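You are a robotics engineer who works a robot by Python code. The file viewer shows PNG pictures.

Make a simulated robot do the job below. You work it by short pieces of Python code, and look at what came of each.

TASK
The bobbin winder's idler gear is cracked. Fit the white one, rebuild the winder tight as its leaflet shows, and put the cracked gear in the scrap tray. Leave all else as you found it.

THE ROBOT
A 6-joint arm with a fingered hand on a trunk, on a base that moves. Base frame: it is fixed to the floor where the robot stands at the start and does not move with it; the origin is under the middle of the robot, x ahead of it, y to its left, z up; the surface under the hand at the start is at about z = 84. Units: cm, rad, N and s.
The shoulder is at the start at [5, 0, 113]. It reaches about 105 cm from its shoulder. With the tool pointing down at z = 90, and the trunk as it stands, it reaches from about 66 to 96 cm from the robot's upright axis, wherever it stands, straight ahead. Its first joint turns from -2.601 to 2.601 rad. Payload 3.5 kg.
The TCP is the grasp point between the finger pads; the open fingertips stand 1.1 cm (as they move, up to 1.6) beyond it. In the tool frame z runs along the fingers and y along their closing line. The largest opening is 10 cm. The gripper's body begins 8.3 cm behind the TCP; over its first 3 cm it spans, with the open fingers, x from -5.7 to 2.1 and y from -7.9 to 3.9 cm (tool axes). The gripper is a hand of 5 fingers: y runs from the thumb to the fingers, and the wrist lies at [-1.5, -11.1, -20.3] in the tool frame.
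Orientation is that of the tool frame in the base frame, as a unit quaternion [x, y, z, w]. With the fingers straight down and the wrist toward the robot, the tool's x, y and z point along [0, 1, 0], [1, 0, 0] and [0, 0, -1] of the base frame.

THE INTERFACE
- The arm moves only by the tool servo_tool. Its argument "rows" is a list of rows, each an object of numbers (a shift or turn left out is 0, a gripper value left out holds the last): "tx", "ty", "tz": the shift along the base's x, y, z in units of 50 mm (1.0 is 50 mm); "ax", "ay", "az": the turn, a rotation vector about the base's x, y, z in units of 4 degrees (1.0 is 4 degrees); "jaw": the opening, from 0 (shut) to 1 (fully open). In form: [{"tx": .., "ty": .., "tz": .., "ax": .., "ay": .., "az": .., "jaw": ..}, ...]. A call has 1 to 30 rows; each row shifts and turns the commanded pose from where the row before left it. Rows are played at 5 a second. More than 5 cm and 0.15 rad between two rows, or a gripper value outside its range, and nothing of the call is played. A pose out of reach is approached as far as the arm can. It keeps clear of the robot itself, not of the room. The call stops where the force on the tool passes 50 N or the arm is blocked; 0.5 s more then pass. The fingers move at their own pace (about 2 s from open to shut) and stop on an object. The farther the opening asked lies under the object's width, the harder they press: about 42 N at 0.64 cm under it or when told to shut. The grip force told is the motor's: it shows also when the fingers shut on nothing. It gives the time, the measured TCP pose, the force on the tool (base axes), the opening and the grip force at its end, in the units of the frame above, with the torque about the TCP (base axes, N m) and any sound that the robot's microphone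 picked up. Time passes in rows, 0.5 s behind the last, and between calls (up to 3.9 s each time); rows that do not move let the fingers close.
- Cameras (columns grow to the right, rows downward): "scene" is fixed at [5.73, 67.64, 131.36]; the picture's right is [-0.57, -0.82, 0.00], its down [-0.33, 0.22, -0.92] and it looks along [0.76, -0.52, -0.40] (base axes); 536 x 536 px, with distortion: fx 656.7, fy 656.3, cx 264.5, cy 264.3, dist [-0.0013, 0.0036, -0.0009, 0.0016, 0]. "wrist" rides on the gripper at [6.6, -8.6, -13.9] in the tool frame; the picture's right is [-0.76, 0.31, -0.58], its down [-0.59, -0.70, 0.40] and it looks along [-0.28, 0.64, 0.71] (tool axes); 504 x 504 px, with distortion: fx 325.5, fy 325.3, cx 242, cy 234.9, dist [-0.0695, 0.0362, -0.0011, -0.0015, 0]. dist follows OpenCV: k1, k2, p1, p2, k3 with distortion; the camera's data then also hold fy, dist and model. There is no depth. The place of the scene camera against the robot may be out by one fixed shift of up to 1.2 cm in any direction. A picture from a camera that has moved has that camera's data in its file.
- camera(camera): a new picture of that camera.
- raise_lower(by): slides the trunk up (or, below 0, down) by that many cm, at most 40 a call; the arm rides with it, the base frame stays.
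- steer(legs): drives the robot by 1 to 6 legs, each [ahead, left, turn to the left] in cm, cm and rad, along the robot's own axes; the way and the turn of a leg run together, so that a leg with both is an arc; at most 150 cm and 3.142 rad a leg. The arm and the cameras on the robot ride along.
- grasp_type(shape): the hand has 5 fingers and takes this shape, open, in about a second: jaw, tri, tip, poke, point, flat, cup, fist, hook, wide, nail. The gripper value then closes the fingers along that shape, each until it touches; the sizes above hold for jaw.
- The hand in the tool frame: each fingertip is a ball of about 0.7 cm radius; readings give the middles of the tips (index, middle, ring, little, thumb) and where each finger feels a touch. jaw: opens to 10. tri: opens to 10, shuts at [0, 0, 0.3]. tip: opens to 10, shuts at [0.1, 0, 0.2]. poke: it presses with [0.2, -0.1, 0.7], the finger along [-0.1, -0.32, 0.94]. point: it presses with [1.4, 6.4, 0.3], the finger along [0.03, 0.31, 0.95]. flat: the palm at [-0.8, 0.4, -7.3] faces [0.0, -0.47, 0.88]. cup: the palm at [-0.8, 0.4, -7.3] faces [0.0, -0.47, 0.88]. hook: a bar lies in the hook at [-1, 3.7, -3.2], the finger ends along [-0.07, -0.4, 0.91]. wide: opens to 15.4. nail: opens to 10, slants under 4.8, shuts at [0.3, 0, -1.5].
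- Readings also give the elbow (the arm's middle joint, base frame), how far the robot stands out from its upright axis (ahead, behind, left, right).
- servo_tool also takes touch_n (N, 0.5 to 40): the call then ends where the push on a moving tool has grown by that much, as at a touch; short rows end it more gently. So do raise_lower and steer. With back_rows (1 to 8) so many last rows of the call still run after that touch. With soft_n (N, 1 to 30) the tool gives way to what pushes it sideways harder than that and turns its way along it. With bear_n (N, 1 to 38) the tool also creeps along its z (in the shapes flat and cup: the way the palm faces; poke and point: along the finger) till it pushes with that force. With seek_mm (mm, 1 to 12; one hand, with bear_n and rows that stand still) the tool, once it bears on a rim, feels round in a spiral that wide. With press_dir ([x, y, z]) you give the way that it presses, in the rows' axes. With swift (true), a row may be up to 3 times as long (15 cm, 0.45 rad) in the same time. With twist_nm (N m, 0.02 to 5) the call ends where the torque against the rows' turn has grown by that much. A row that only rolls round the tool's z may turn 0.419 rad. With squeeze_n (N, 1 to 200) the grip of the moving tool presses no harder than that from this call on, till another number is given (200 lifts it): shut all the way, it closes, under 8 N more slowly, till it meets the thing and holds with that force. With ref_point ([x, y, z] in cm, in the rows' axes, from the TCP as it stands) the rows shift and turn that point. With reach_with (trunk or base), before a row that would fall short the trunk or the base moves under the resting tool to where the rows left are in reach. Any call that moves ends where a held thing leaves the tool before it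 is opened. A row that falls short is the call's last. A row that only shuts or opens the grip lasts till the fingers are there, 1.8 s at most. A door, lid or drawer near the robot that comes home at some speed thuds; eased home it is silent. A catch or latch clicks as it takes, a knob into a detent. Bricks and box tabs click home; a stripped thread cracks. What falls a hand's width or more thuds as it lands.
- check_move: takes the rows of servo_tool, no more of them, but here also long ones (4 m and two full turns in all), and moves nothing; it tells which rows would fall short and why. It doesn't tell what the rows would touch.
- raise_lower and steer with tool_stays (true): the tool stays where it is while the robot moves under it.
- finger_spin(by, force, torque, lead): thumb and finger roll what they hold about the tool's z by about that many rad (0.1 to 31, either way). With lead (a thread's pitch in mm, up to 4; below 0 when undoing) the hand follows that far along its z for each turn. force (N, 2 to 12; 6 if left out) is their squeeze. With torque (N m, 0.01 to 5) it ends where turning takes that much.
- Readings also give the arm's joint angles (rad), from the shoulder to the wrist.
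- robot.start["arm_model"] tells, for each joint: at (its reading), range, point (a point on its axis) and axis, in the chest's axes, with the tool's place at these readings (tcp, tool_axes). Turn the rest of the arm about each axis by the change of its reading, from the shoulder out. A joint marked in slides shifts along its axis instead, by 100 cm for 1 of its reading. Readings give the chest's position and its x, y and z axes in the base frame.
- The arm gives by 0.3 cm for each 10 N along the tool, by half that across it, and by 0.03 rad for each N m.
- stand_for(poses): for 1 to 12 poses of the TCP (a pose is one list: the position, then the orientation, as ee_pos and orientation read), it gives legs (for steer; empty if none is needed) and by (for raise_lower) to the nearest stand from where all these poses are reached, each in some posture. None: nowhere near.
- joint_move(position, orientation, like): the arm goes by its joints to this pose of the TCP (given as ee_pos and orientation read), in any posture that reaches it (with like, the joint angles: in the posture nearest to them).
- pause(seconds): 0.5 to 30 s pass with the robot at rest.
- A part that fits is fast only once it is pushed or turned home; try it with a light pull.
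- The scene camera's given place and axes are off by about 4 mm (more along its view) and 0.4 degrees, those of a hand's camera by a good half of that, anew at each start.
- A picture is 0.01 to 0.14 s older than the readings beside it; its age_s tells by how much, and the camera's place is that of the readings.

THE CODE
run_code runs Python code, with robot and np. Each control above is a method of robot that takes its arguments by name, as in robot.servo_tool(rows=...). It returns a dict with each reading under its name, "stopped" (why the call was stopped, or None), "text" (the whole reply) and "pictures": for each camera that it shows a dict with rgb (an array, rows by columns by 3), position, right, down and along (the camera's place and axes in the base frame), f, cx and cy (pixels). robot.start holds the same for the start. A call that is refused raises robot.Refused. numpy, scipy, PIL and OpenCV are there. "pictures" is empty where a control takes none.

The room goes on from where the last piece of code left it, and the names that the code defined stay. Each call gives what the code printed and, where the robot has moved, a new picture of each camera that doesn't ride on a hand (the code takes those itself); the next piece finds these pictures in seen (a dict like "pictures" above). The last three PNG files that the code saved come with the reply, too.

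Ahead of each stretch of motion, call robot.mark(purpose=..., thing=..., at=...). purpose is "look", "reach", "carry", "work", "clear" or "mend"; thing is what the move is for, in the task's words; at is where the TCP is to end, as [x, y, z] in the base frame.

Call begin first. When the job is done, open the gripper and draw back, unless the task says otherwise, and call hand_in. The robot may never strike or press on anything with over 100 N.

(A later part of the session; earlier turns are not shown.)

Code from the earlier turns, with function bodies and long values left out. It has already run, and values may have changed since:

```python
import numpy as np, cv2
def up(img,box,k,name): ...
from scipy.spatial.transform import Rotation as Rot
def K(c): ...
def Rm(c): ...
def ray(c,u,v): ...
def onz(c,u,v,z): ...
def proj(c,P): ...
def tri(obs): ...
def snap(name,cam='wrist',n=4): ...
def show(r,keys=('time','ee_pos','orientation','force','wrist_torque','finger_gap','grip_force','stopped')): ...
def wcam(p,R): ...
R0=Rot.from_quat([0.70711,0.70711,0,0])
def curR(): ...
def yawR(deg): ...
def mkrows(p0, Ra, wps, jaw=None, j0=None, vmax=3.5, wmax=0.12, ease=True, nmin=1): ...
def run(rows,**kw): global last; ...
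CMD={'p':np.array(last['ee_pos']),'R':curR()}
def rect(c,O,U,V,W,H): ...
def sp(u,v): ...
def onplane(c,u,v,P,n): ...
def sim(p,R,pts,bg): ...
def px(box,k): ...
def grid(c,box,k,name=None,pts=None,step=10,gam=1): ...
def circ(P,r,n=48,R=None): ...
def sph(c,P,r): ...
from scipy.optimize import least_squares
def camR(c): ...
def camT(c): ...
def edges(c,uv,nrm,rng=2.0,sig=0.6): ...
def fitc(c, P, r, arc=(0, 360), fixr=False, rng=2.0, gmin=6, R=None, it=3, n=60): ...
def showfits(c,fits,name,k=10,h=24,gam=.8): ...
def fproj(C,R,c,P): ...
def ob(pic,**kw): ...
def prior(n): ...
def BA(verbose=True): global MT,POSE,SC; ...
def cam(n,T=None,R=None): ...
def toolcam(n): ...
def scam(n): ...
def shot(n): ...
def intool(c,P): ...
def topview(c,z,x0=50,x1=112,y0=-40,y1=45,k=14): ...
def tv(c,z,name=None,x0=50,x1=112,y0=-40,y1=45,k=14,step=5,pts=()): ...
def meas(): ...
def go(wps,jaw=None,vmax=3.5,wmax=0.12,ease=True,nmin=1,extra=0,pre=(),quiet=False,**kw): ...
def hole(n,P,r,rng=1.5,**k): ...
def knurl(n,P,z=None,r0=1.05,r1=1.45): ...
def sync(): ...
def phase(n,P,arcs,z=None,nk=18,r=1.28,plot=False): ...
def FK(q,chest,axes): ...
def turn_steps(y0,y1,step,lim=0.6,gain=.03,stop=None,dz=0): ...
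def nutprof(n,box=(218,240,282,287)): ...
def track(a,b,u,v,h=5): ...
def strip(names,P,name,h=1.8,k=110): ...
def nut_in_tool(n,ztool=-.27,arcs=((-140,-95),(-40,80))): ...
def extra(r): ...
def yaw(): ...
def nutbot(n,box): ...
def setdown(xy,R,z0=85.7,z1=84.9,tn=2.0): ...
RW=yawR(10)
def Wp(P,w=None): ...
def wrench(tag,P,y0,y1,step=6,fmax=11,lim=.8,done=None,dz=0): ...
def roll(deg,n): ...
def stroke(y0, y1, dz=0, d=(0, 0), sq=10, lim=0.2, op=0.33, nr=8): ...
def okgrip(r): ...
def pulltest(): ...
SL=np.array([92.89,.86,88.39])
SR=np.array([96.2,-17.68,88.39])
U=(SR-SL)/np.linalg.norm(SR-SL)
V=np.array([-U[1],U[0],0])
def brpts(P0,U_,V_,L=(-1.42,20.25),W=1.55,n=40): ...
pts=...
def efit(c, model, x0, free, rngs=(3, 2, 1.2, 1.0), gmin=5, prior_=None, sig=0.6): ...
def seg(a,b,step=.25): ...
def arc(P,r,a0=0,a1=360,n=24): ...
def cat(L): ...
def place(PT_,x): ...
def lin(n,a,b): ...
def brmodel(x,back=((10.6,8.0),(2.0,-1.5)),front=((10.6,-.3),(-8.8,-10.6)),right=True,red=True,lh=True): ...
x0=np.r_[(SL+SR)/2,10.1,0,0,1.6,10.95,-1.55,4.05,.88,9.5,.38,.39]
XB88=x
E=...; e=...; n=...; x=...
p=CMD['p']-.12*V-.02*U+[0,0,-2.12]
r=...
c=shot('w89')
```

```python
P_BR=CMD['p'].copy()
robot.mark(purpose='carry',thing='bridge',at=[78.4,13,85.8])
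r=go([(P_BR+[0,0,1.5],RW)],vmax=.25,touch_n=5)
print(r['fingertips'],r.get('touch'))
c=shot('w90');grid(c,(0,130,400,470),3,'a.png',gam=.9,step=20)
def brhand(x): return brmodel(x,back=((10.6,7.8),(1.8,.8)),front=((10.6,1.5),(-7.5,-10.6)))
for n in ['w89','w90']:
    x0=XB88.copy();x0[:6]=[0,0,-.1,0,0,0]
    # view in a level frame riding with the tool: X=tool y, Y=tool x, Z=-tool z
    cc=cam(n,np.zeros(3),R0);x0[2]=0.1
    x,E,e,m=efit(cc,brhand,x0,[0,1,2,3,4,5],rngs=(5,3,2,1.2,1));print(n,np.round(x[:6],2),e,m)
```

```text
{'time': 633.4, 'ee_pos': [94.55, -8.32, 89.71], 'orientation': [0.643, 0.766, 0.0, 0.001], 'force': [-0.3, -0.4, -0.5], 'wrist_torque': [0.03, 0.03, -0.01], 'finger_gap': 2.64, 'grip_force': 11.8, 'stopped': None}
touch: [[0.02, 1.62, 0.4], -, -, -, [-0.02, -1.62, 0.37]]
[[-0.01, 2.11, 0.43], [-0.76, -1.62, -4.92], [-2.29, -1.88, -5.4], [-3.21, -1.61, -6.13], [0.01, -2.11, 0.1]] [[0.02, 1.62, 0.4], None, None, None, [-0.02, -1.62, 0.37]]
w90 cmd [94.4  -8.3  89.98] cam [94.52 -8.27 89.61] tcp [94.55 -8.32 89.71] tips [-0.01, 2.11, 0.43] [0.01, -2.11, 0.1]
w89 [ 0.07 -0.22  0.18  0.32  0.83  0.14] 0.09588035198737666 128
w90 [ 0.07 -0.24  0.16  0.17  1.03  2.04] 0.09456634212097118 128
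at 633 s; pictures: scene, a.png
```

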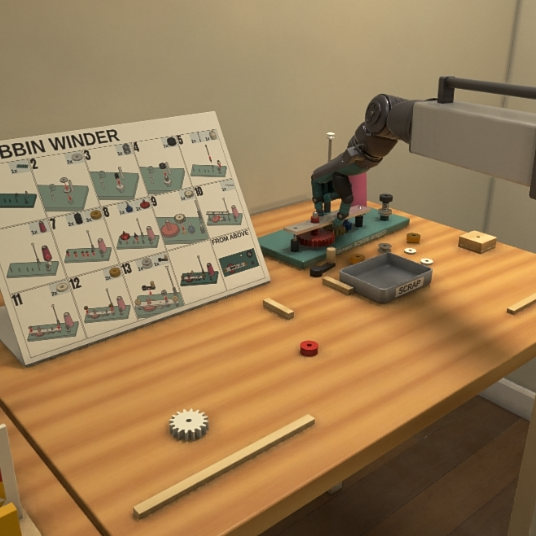

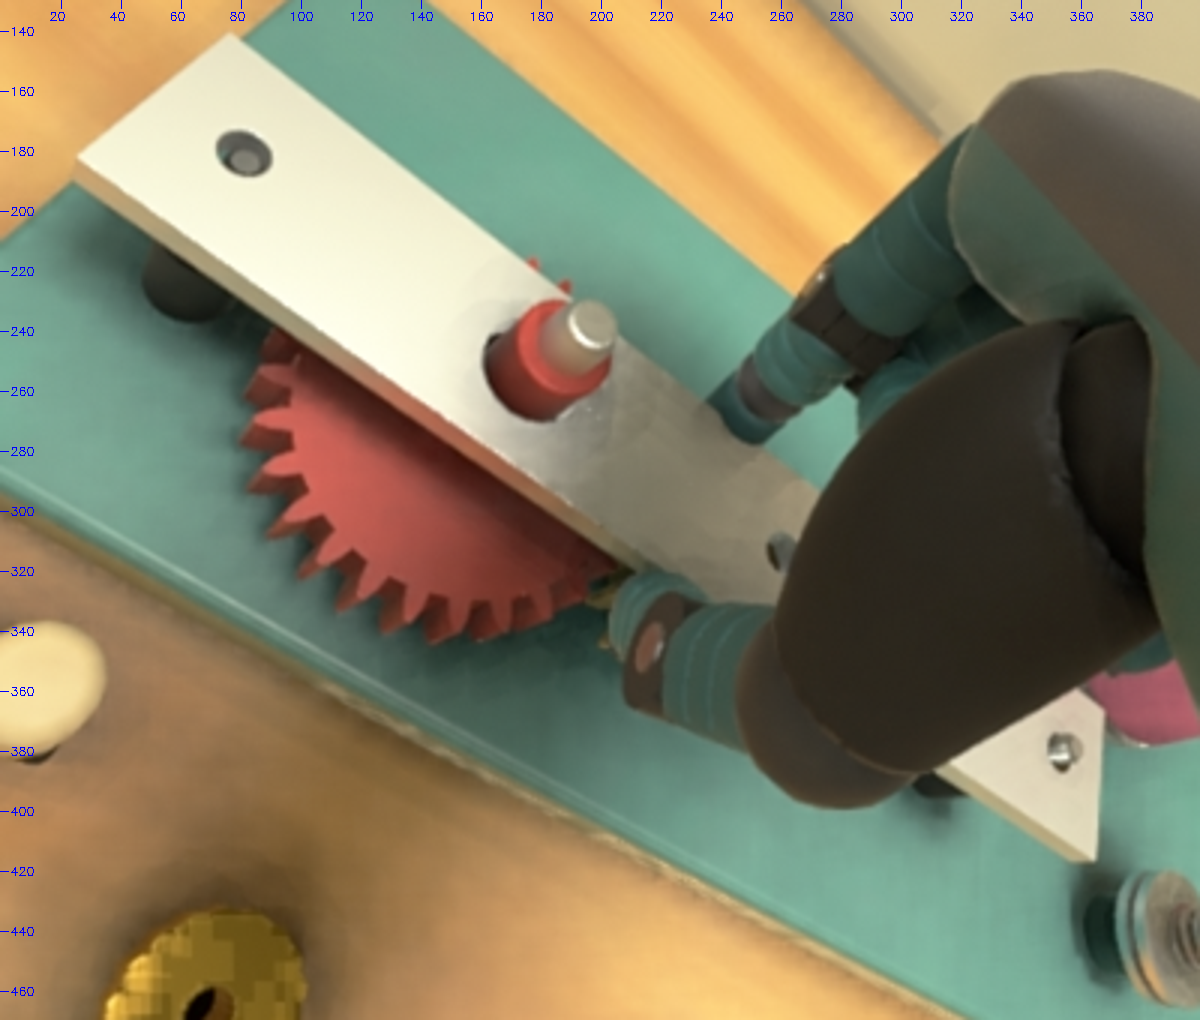

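```python
def brfit(n,x0=None,model=brhand,rngs=(5,3,2,1.2,1)):
    cc=cam(n,np.zeros(3),R0);y=XB88.copy();y[:6]=x0 if x0 is not None else BH
    x,E,e,m=efit(cc,model,y,[0,1,2,3,4,5],rngs=rngs);print(n,np.round(x[:6],2),round(e,2),m);return x[:6],E
BH=x[:6].copy()
r=go([(P_BR+[0,0,3.0],RW)],vmax=.35,touch_n=4)
c=shot('w91');BH,E=brfit('w91');grid(c,(0,130,400,470),3,'a.png',gam=.9,step=20,pts=[(E,)])
if not r['stopped'] and abs(BH[5])<6:
    r=go([(P_BR+[0,0,5.2],RW)],vmax=.6,touch_n=4)
    c=shot('w92');BH,E=brfit('w92');grid(c,(0,130,400,470),3,'b.png',gam=.9,step=20,pts=[(E,)])
```

```text
{'time': 634.9, 'ee_pos': [94.4, -8.28, 91.23], 'orientation': [0.643, 0.766, -0.001, 0.001], 'force': [-0.1, -0.3, -1.2], 'wrist_torque': [0.01, -0.04, -0.01], 'finger_gap': 2.64, 'grip_force': 12.0, 'stopped': None}
touch: [[-0.03, 1.54, 0.36], -, -, -, [-0.05, -1.64, 0.32]]
w91 cmd [94.4  -8.3  91.48] cam [94.45 -8.25 91.28] tcp [94.4  -8.28 91.23] tips [-0.01, 2.11, 0.43] [0.01, -2.11, 0.1]
w91 [ 0.08 -0.23  0.15  0.01  1.01  1.12] 0.1 131
{'time': 636.3, 'ee_pos': [94.37, -8.42, 93.41], 'orientation': [0.644, 0.765, -0.001, 0.0], 'force': [0.1, -0.7, -1.0], 'wrist_torque': [0.01, 0.0, 0.0], 'finger_gap': 2.64, 'grip_force': 12.5, 'stopped': None}
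touch: [[0.02, 1.6, 0.43], -, -, -, [-0.04, -1.59, 0.25]]
w92 cmd [94.4  -8.3  93.68] cam [94.46 -8.4  93.38] tcp [94.37 -8.42 93.41] tips [-0.01, 2.11, 0.43] [0.01, -2.11, 0.1]
w92 [ 0.08 -0.24  0.14  0.14  1.1   1.88] 0.1 128
at 636 s; pictures: scene, a.png, b.png
```

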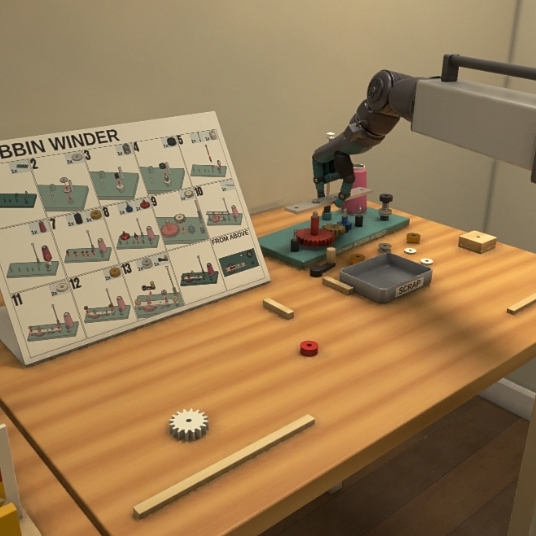

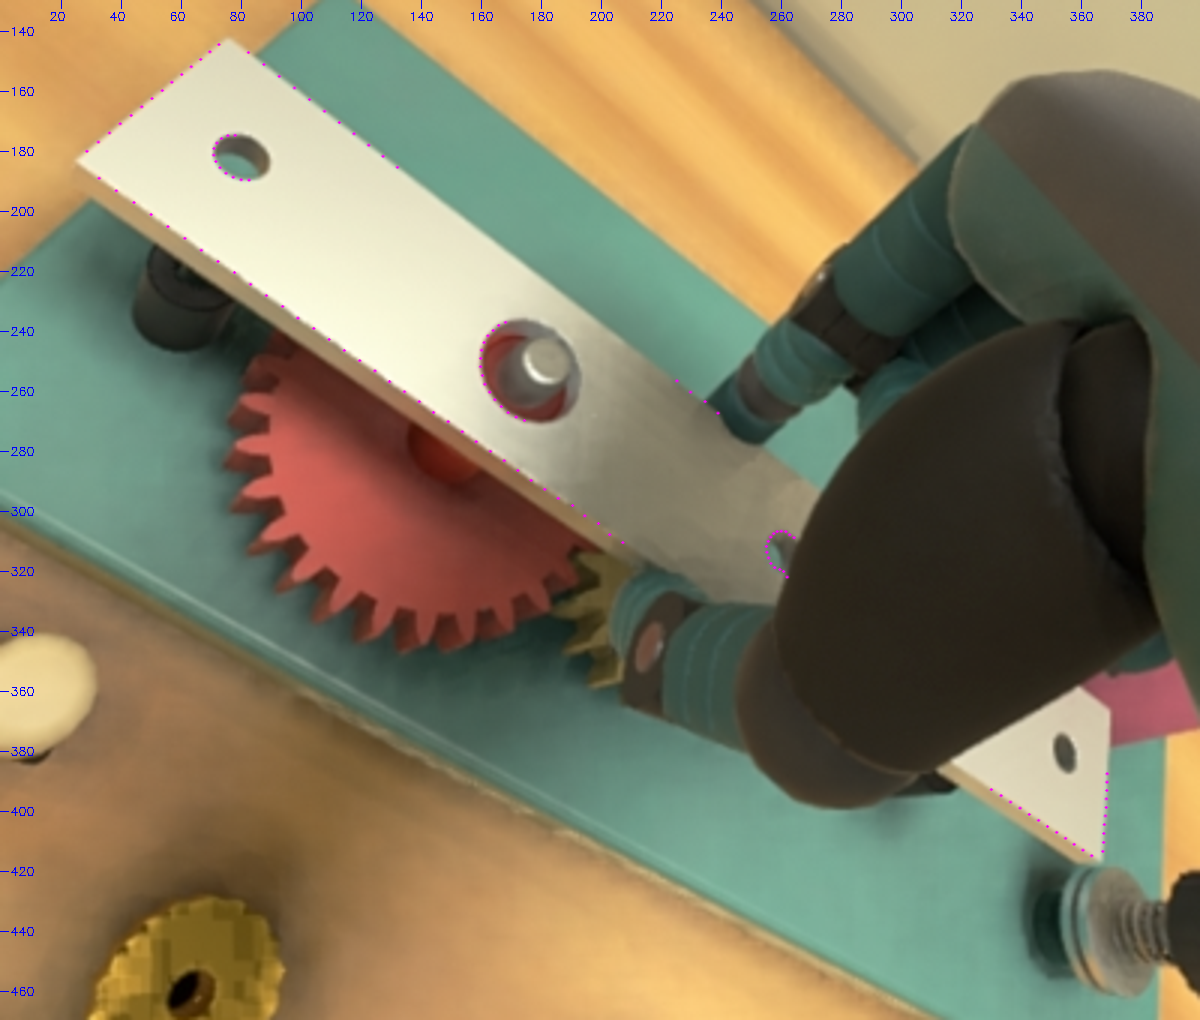

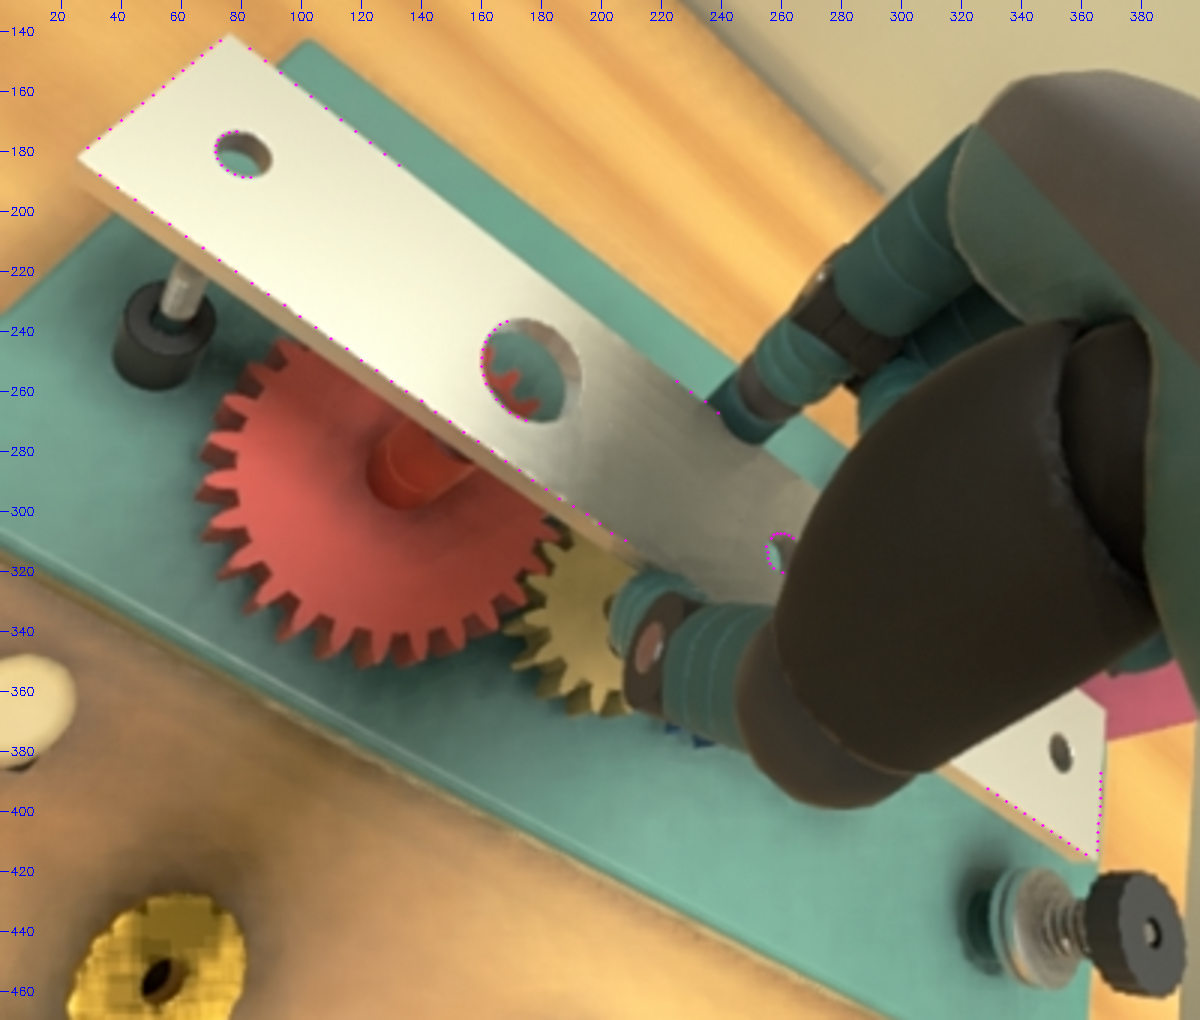

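```python
R5=yawR(5)
r=go([([86,-3,93.6],yawR(8)),([79,11.5,90.5],R5),([78.0,13.3,88.3],R5)],vmax=2.2)
c=shot('w93');BH,E=brfit('w93',rngs=(8,5,3,2,1.2,1));grid(c,(0,0,504,504),2,'a.png',gam=.9,step=50,pts=[(E,)])
snap('s78','scene');grid(scam('s78'),(230,200,450,340),5,'b.png')
tv(c,85.2,'c.png',x0=68,x1=90,y0=-6,y1=28,k=30,step=2)
```

```text
{'time': 640.3, 'ee_pos': [78.16, 13.2, 88.11], 'orientation': [0.673, 0.739, 0.0, -0.001], 'force': [-0.2, -0.3, -1.0], 'wrist_torque': [-0.01, -0.01, 0.02], 'finger_gap': 2.64, 'grip_force': 11.9, 'stopped': None}
touch: [[-0.08, 1.62, 0.35], -, -, -, [-0.08, -1.65, 0.34]]
w93 cmd [78.  13.3 88.3] cam [78.22 13.28 87.97] tcp [78.16 13.2  88.11] tips [-0.01, 2.11, 0.43] [0.01, -2.11, 0.1]
w93 [ 0.08 -0.24  0.14  0.07  1.37  2.35] 0.09 129
at 640 s; pictures: scene, a.png, b.png, c.png
```

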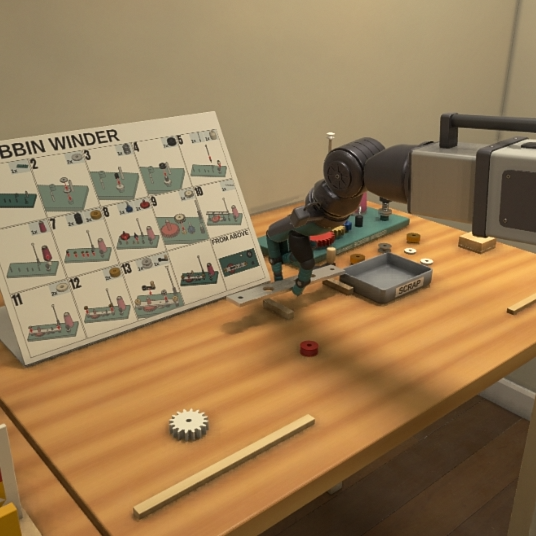

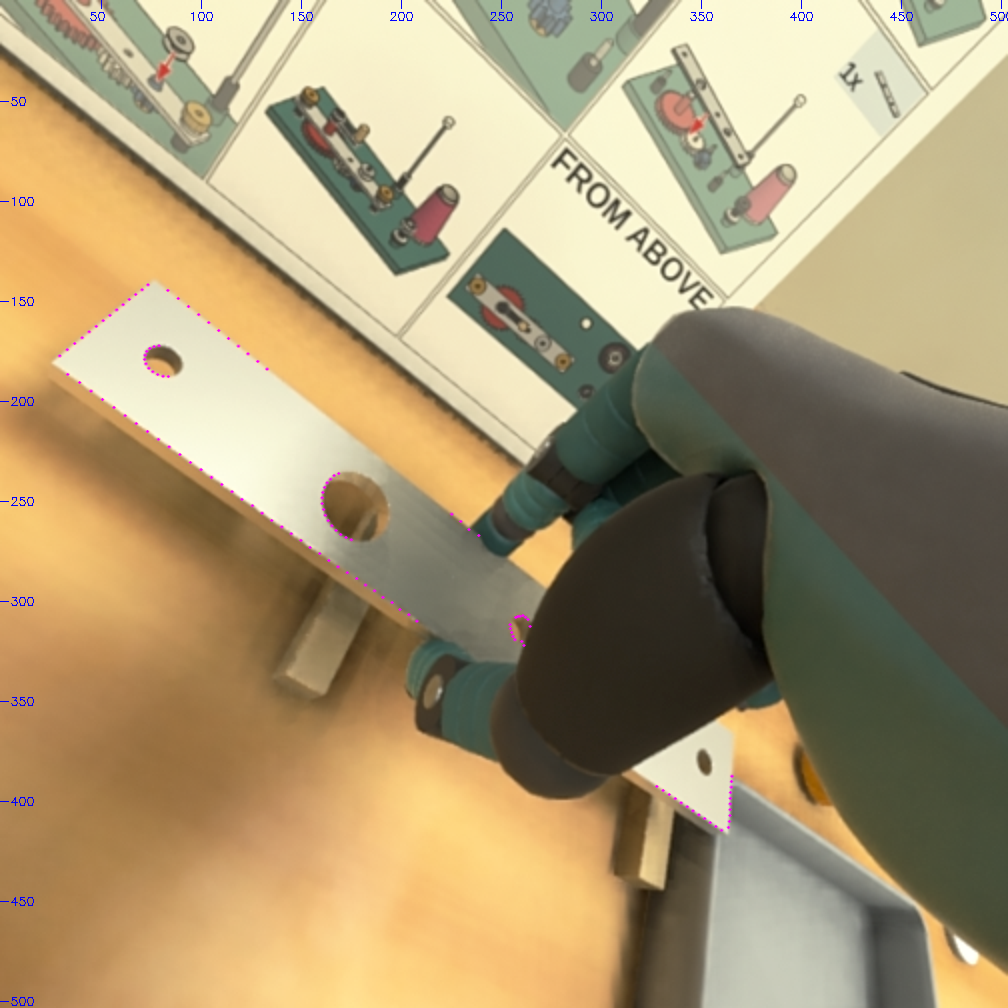

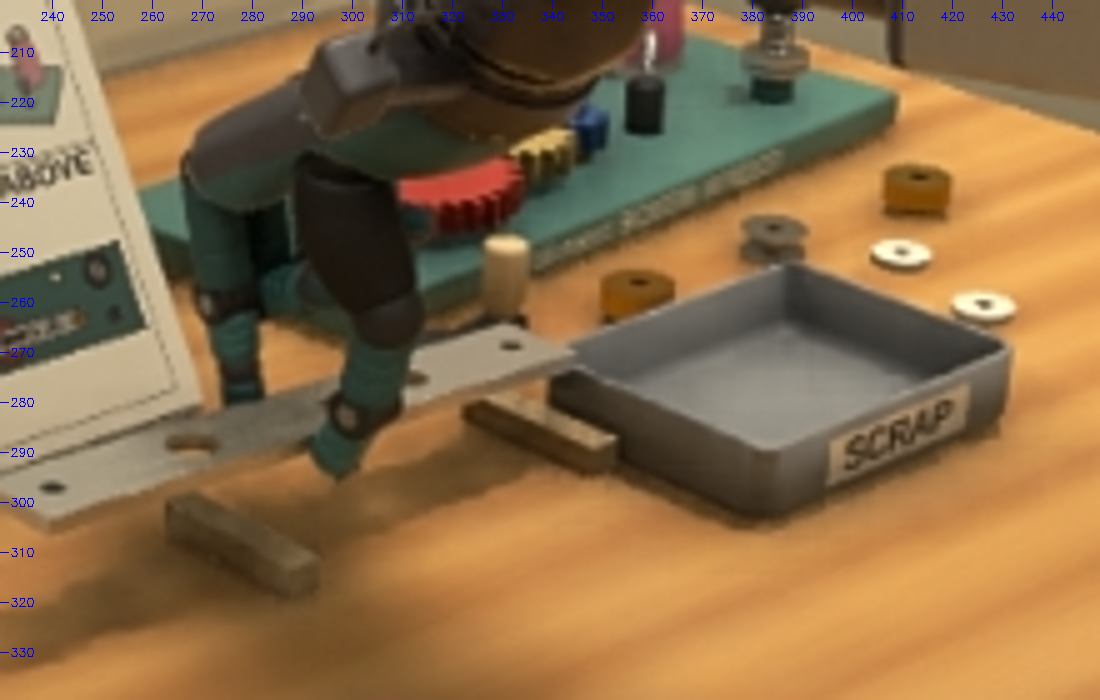

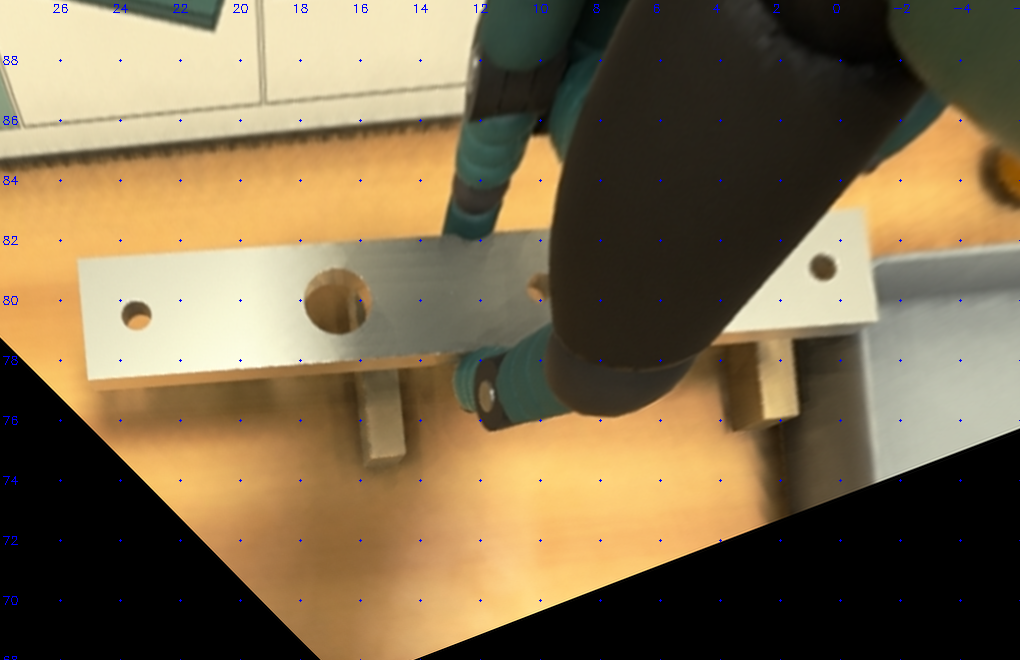

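```python
r=go([([78.0,13.3,86.9],R5)],vmax=.7,touch_n=3)
if not r['stopped']:
    r=go([([78.0,13.3,85.5],R5)],vmax=.12,ease=False,touch_n=2.2)
c=shot('w94');BH,E=brfit('w94',rngs=(8,5,3,2,1.2,1));grid(c,(0,100,450,500),2,'a.png',gam=.9,step=50,pts=[(E,)])
print(r.get('touch'))
```

```text
{'time': 641.5, 'ee_pos': [78.02, 13.44, 86.64], 'orientation': [0.673, 0.739, 0.0, -0.001], 'force': [-0.2, 0.4, -0.2], 'wrist_torque': [-0.01, -0.01, -0.03], 'finger_gap': 2.64, 'grip_force': 11.6, 'stopped': None}
touch: [[0.05, 1.62, 0.43], -, -, -, [-0.1, -1.62, 0.25]]
{'time': 644.0, 'ee_pos': [77.97, 13.24, 85.55], 'orientation': [0.673, 0.739, 0.0, 0.0], 'force': [-0.4, -0.8, 1.5], 'wrist_torque': [-0.02, -0.03, 0.03], 'finger_gap': 2.64, 'grip_force': 12.2, 'stopped': "stopped in row 10: the force on the tool changed by as much as was asked; the commanded pose now lies on the row's line, as far along as the tool got"}
touch: [[-0.08, 1.63, 0.33], -, -, -, [0.12, -1.57, 0.24]]
w94 cmd [78.   13.3  85.57] cam [78.02 13.23 85.59] tcp [77.97 13.24 85.55] tips [0.0, 1.95, 0.42] [0.13, -2.16, 0.28]
w94 [ 0.05 -0.19  0.18 -0.41  0.15  0.01] 0.1 132
[[-0.08, 1.63, 0.33], None, None, None, [0.12, -1.57, 0.24]]
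at 644 s; pictures: scene, a.png
```

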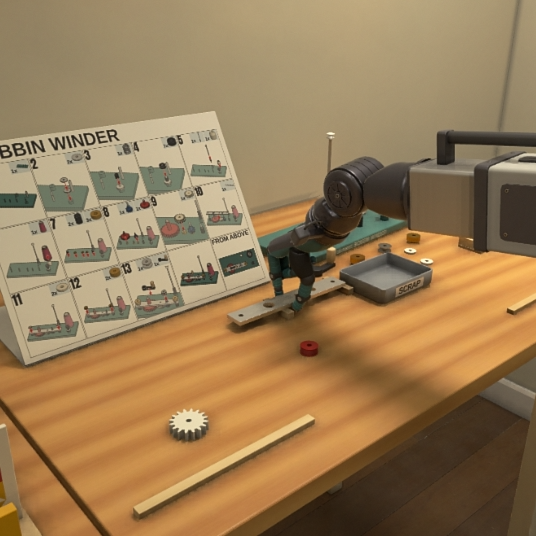

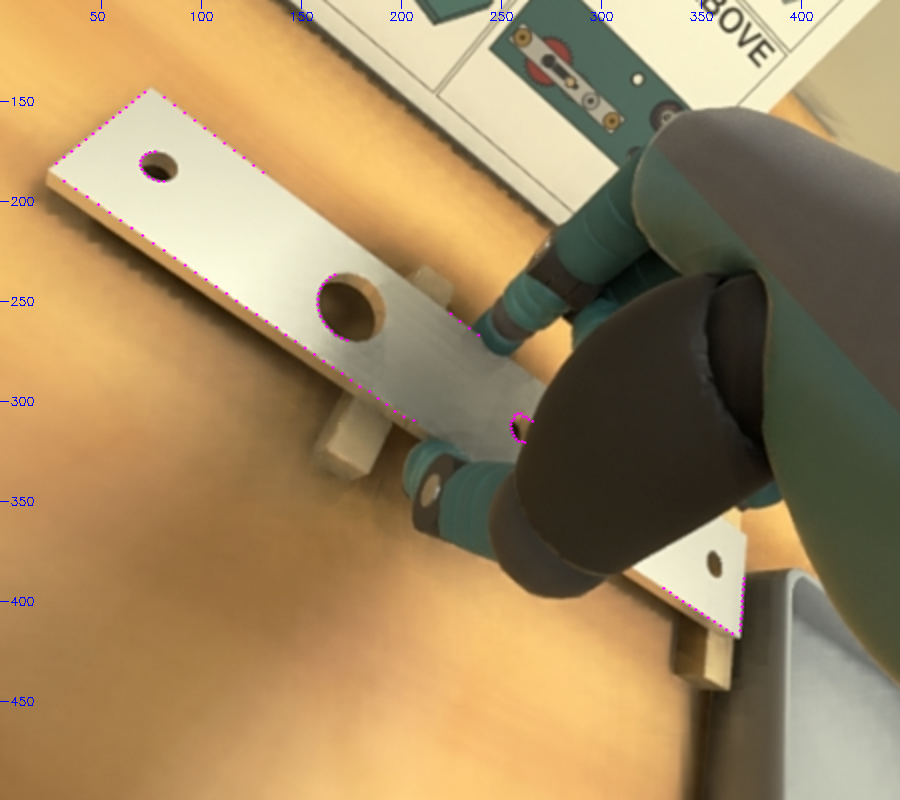

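```python
P_BRT=CMD['p'].copy()
robot.mark(purpose='clear',thing='bridge',at=[80,10,90.5])
r=run([{'jaw':.55},{},{},{}]);show(r);print(r['fingertips'],r.get('touch'))
r=go([(P_BRT+[0,0,2.2],R5),([80,10,90.5],R5)],vmax=1.5)
c=shot('w95');snap('s79','scene',n=8);s=scam('s79')
T=c['T'];Rr=c['R']
pts=[(proj(s,T+Rr.apply(t)),(255,0,255)) for t in r['fingertips']]
uv=proj(s,T)[0]
grid(s,(uv[0]-45,uv[1]-70,uv[0]+55,uv[1]+20),10,'a.png',pts=pts,gam=.55)
grid(c,(180,170,400,420),4,'b.png',pts=[(proj(c,T+Rr.apply(t)),(255,0,255)) for t in r['fingertips']],gam=.6)
print(r['fingertips'])
```

```text
{'time': 646.2, 'ee_pos': [77.97, 13.24, 85.53], 'orientation': [0.673, 0.739, 0.0, -0.001], 'force': [0.6, 0.3, -0.1], 'wrist_torque': [-0.01, 0.02, -0.02], 'finger_gap': 5.75, 'grip_force': 0.1, 'stopped': None}
[[-0.05, 3.37, 0.38], [-0.81, -1.15, -3.15], [-2.4, -1.72, -4.11], [-3.27, -1.57, -4.96], [0.03, -3.41, 0.24]] None
{'time': 647.8, 'ee_pos': [80.1, 9.83, 90.79], 'orientation': [0.673, 0.739, 0.0, -0.001], 'force': [-0.8, 0.1, -0.6], 'wrist_torque': [-0.02, 0.0, 0.02], 'finger_gap': 5.75, 'grip_force': 0.1, 'stopped': None}
w95 cmd [80.  10.  90.5] cam [80.2   9.8  90.72] tcp [80.1   9.83 90.79] tips [-0.05, 3.37, 0.38] [0.03, -3.41, 0.24]
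[[-0.05, 3.37, 0.38], [-0.81, -1.15, -3.15], [-2.4, -1.72, -4.11], [-3.27, -1.57, -4.96], [0.03, -3.41, 0.24]]
at 648 s; pictures: scene, a.png, b.png
```

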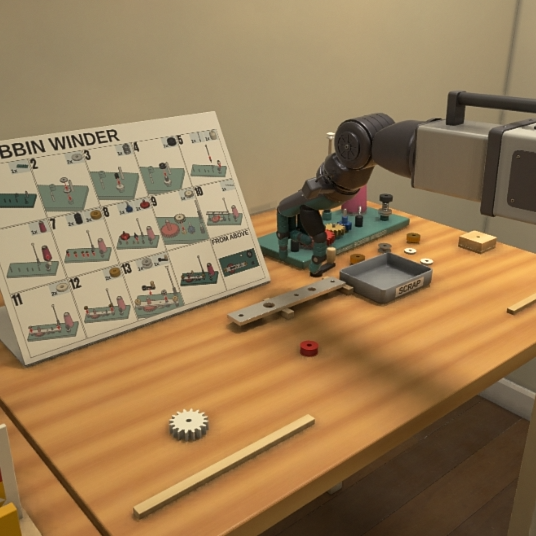

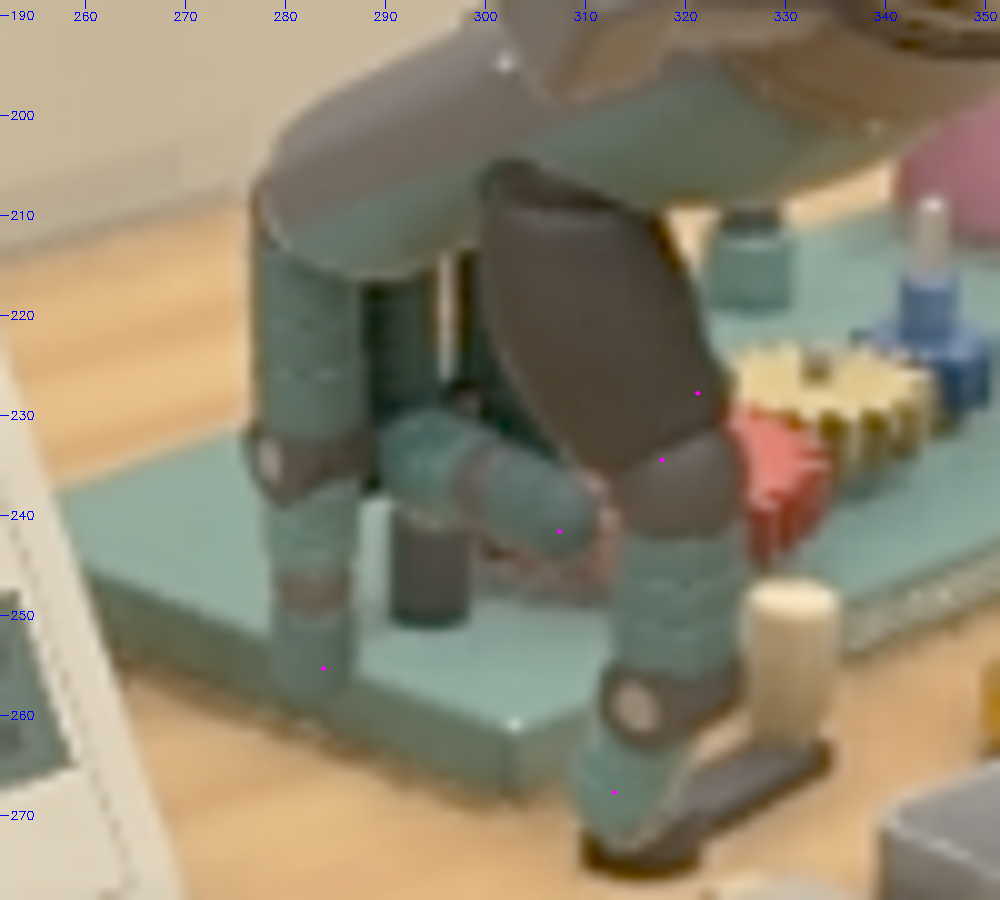

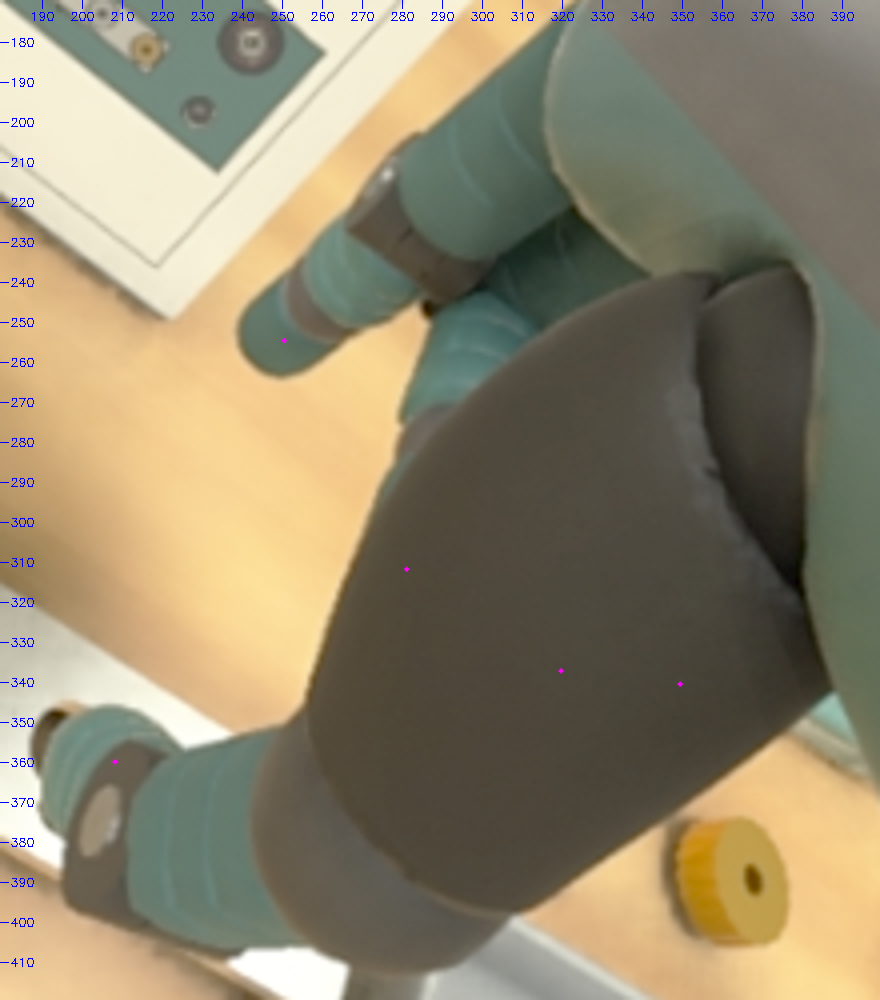

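```python
def RT(y,t=10): return yawR(y)*Rot.from_euler('y',-t,degrees=True)
PI_=np.array([94.87,-9.9,87.66])
robot.mark(purpose='reach',thing='cracked idler gear',at=[94.87,-9.9,87.5])
w=[([87,-5,94],RT(6,6)),([93,-11.5,93.5],RT(5))]
print(robot.check_move(rows=mkrows(CMD['p'],CMD['R'],w+[([94.87,-9.9,87.4],RT(10))],vmax=3))['text'][:400])
r=go(w,vmax=3)
c=shot('w96');grid(c,(60,170,360,440),4,'a.png',gam=.8)
```

```text
every row is in reach
fingertips at the last pose, as now bent (base frame): [[98.3, -9.5, 87.1], [93.9, -10.4, 90.8], [93.6, -11.9, 92.0], [93.8, -12.6, 92.9], [91.5, -10.6, 87.2]]
{'time': 651.0, 'ee_pos': [92.99, -11.49, 93.61], 'orientation': [0.672, 0.736, -0.059, 0.063], 'force': [-0.9, 0.1, 0.5], 'wrist_torque': [-0.05, 0.04, -0.02], 'finger_gap': 5.75, 'grip_force': 0.0, 'stopped': None}
w96 cmd [ 93.  -11.5  93.5] cam [ 93.08 -11.54  93.6 ] tcp [ 92.99 -11.49  93.61] tips [-0.05, 3.37, 0.38] [0.03, -3.41, 0.24]
at 651 s; pictures: scene, a.png
```

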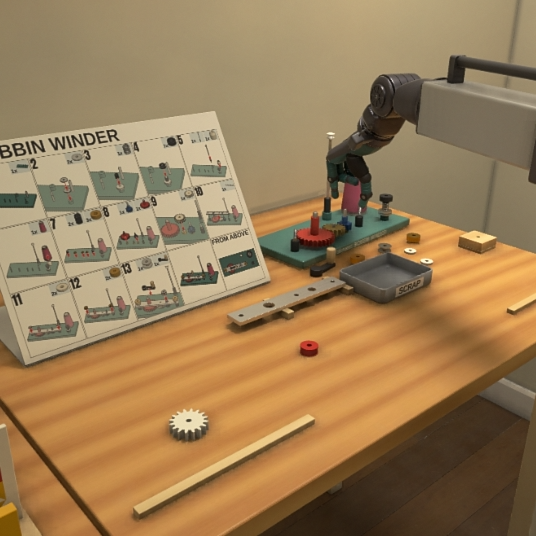

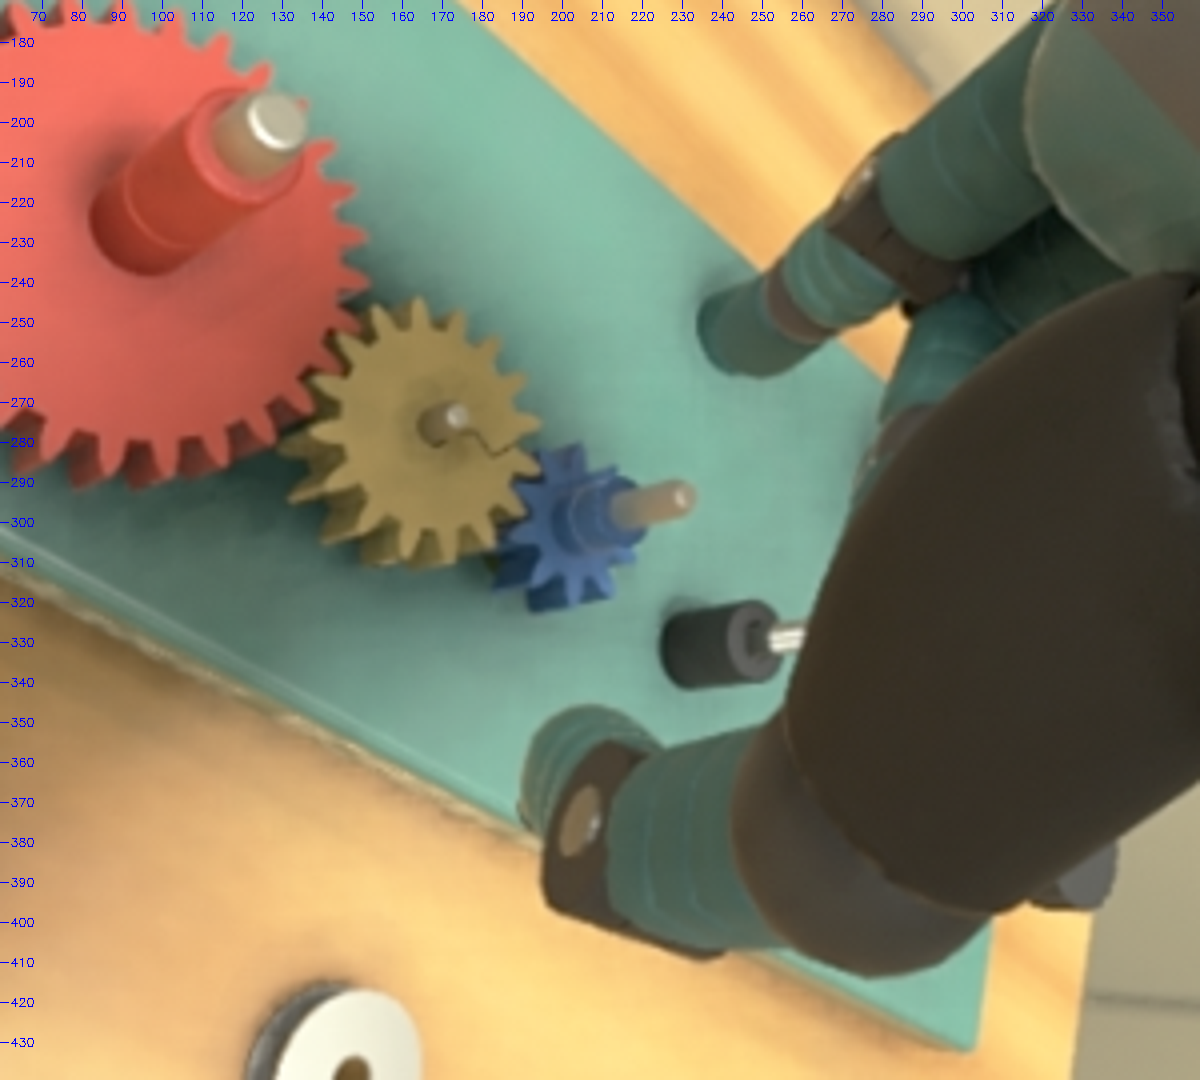

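```python
snap('w96',n=10);c=cam('w96')
tv(c,87.66,'a.png',x0=89,x1=100,y0=-16,y1=0,k=70,step=1)
```

```text
at 651 s; pictures: a.png
```

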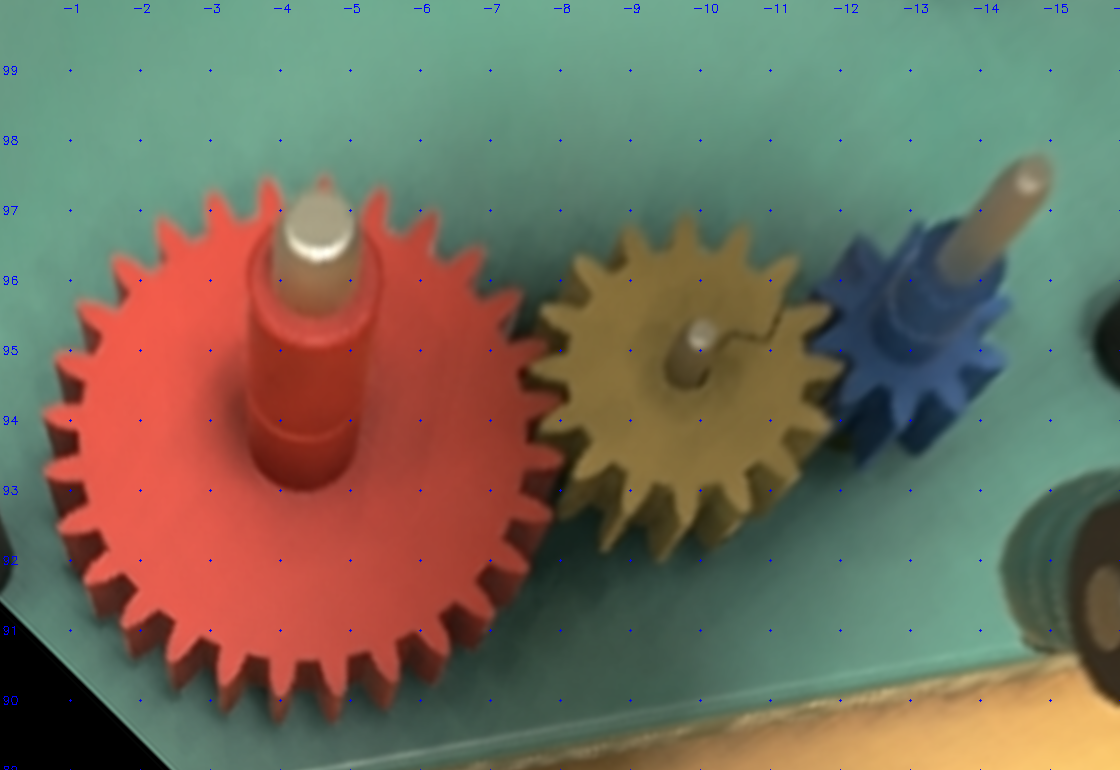

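```python
def gearpts(N,m=.25,sel=None,ht=(.085,.18,.21)):
    rp=N*m/2;L=[]
    for k in range(N):
        a=2*np.pi*k/N;R=Rot.from_euler('z',a)
        if sel is not None and not sel(k): continue
        for s in(1,-1):
            for (r0,h0),(r1,h1),n in [((rp+.17,ht[0]+.03),(rp+.02,ht[1]),2),((rp-.05,ht[1]+.01),(rp-.17,ht[2]),2)]:
                P,T=lin(n,[r0,s*h0,0],[r1,s*h1,0]);L.append((R.apply(P),R.apply(T)))
    return cat(L)
def gsel(N,ph,arcs): return lambda k:any(((ph+360*k/N-a0)%360)<=(a1-a0) for a0,a1 in arcs)
def gfit(c,x0,N=16,arcs=((0,360),),free=(0,1,3),rngs=(2,1.5,1,1),gmin=4):
    PT_=gearpts(N,sel=gsel(N,x0[3],arcs))
    def mod(x):
        P,T=PT_;return place((P*x[6],T),x)
    x=np.r_[x0,1.0] if len(x0)==6 else np.array(x0,float)
    x,E,e,n=efit(c,mod,x,list(free),rngs=rngs,gmin=gmin,sig=.4);return x,E,e,n
c=cam('w96');Es=[]
for nm,x0,N,arcs in [('idler',[94.73,-9.78,87.66,0,0,0],16,((-60,70),(115,250))),('red',[93.72,-4.35,87.66,-4.5,0,0],28,((20,255),(-70,-15))),('blue',[95.25,-12.97,87.66,28,0,0],10,((20,40),(160,260)))]:
    x,E,e,n=gfit(c,x0,N,arcs,free=(0,1,3,6) if nm!='blue' else (0,1,3));print(nm,np.round(x,3),e,n);Es.append((E,(255,0,255)));globals()['G_'+nm]=x
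grid(c,(110,220,240,330),9,'a.png',pts=Es,gam=.8)
print(c['T'],intool(c,G_idler[:3]))
```

```text
idler [94.74 -9.81 87.66  0.1   0.    0.    0.96] 0.10672229662303236 96
red [93.76 -4.32 87.66 -4.95  0.    0.    0.97] 0.17981810806798126 191
blue [ 95.21 -13.    87.66  27.19   0.     0.     1.  ] 0.17097146311710185 13
[ 93.02 -11.51  93.57] [2.54 1.88 5.55]
at 651 s; pictures: a.png
```

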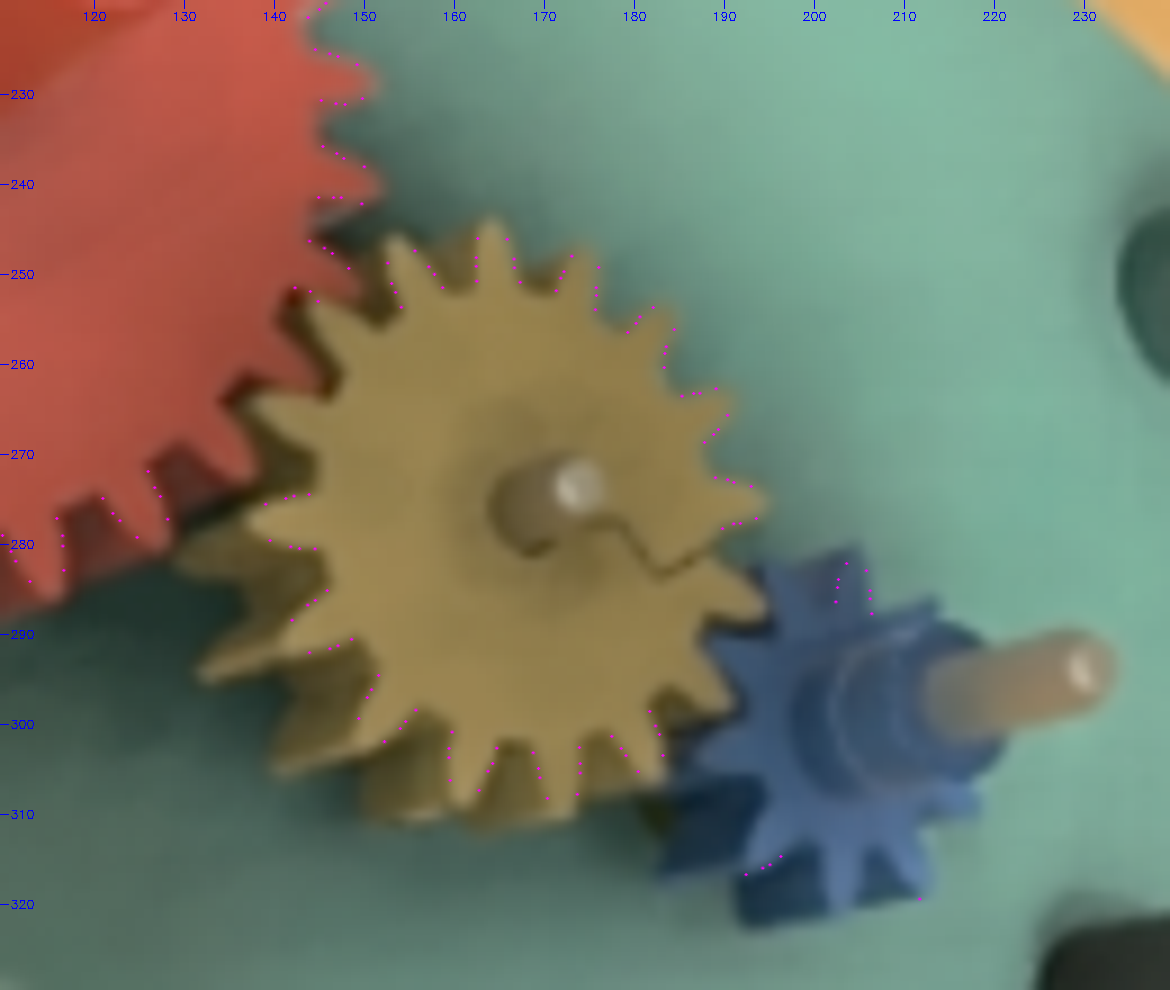

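```python
RI=RT(11.3)
def lev(n,R):
    # camera in a frame that has the base's axes for tool orientation R, origin at the TCP
    return cam(n,np.zeros(3),R)
r=go([([94.6,-9.9,91.5],RI),([94.72,-9.78,89.3],RI)],vmax=1.5)
c=shot('w97')
x,E,e,n=gfit(c,G_idler,16,((-30,70),(115,150)),free=(0,1,3),rngs=(5,3,2,1.5,1));print(np.round(x,3),e,n,'rel',x[:3]-c['T'],c['R'].as_euler('xyz',degrees=True),RI.as_euler('xyz',degrees=True))
grid(c,(150,210,330,400),6,'a.png',pts=[(E,)],gam=.8)
```

```text
{'time': 652.4, 'ee_pos': [94.87, -9.84, 89.25], 'orientation': [0.631, 0.771, -0.057, 0.068], 'force': [-0.1, 0.4, -0.3], 'wrist_torque': [0.01, 0.01, -0.05], 'finger_gap': 5.75, 'grip_force': 0.0, 'stopped': None}
w97 cmd [94.72 -9.78 89.3 ] cam [94.73 -9.72 89.32] tcp [94.87 -9.84 89.25] tips [-0.05, 3.37, 0.38] [0.03, -3.41, 0.24]
[94.66 -9.95 87.66 -0.16  0.    0.    0.96] 0.20383689678994743 47 rel [-0.11 -0.17 -1.63] [-179.88   10.2   101.37] [180.   10.  101.3]
at 652 s; pictures: scene, a.png
```

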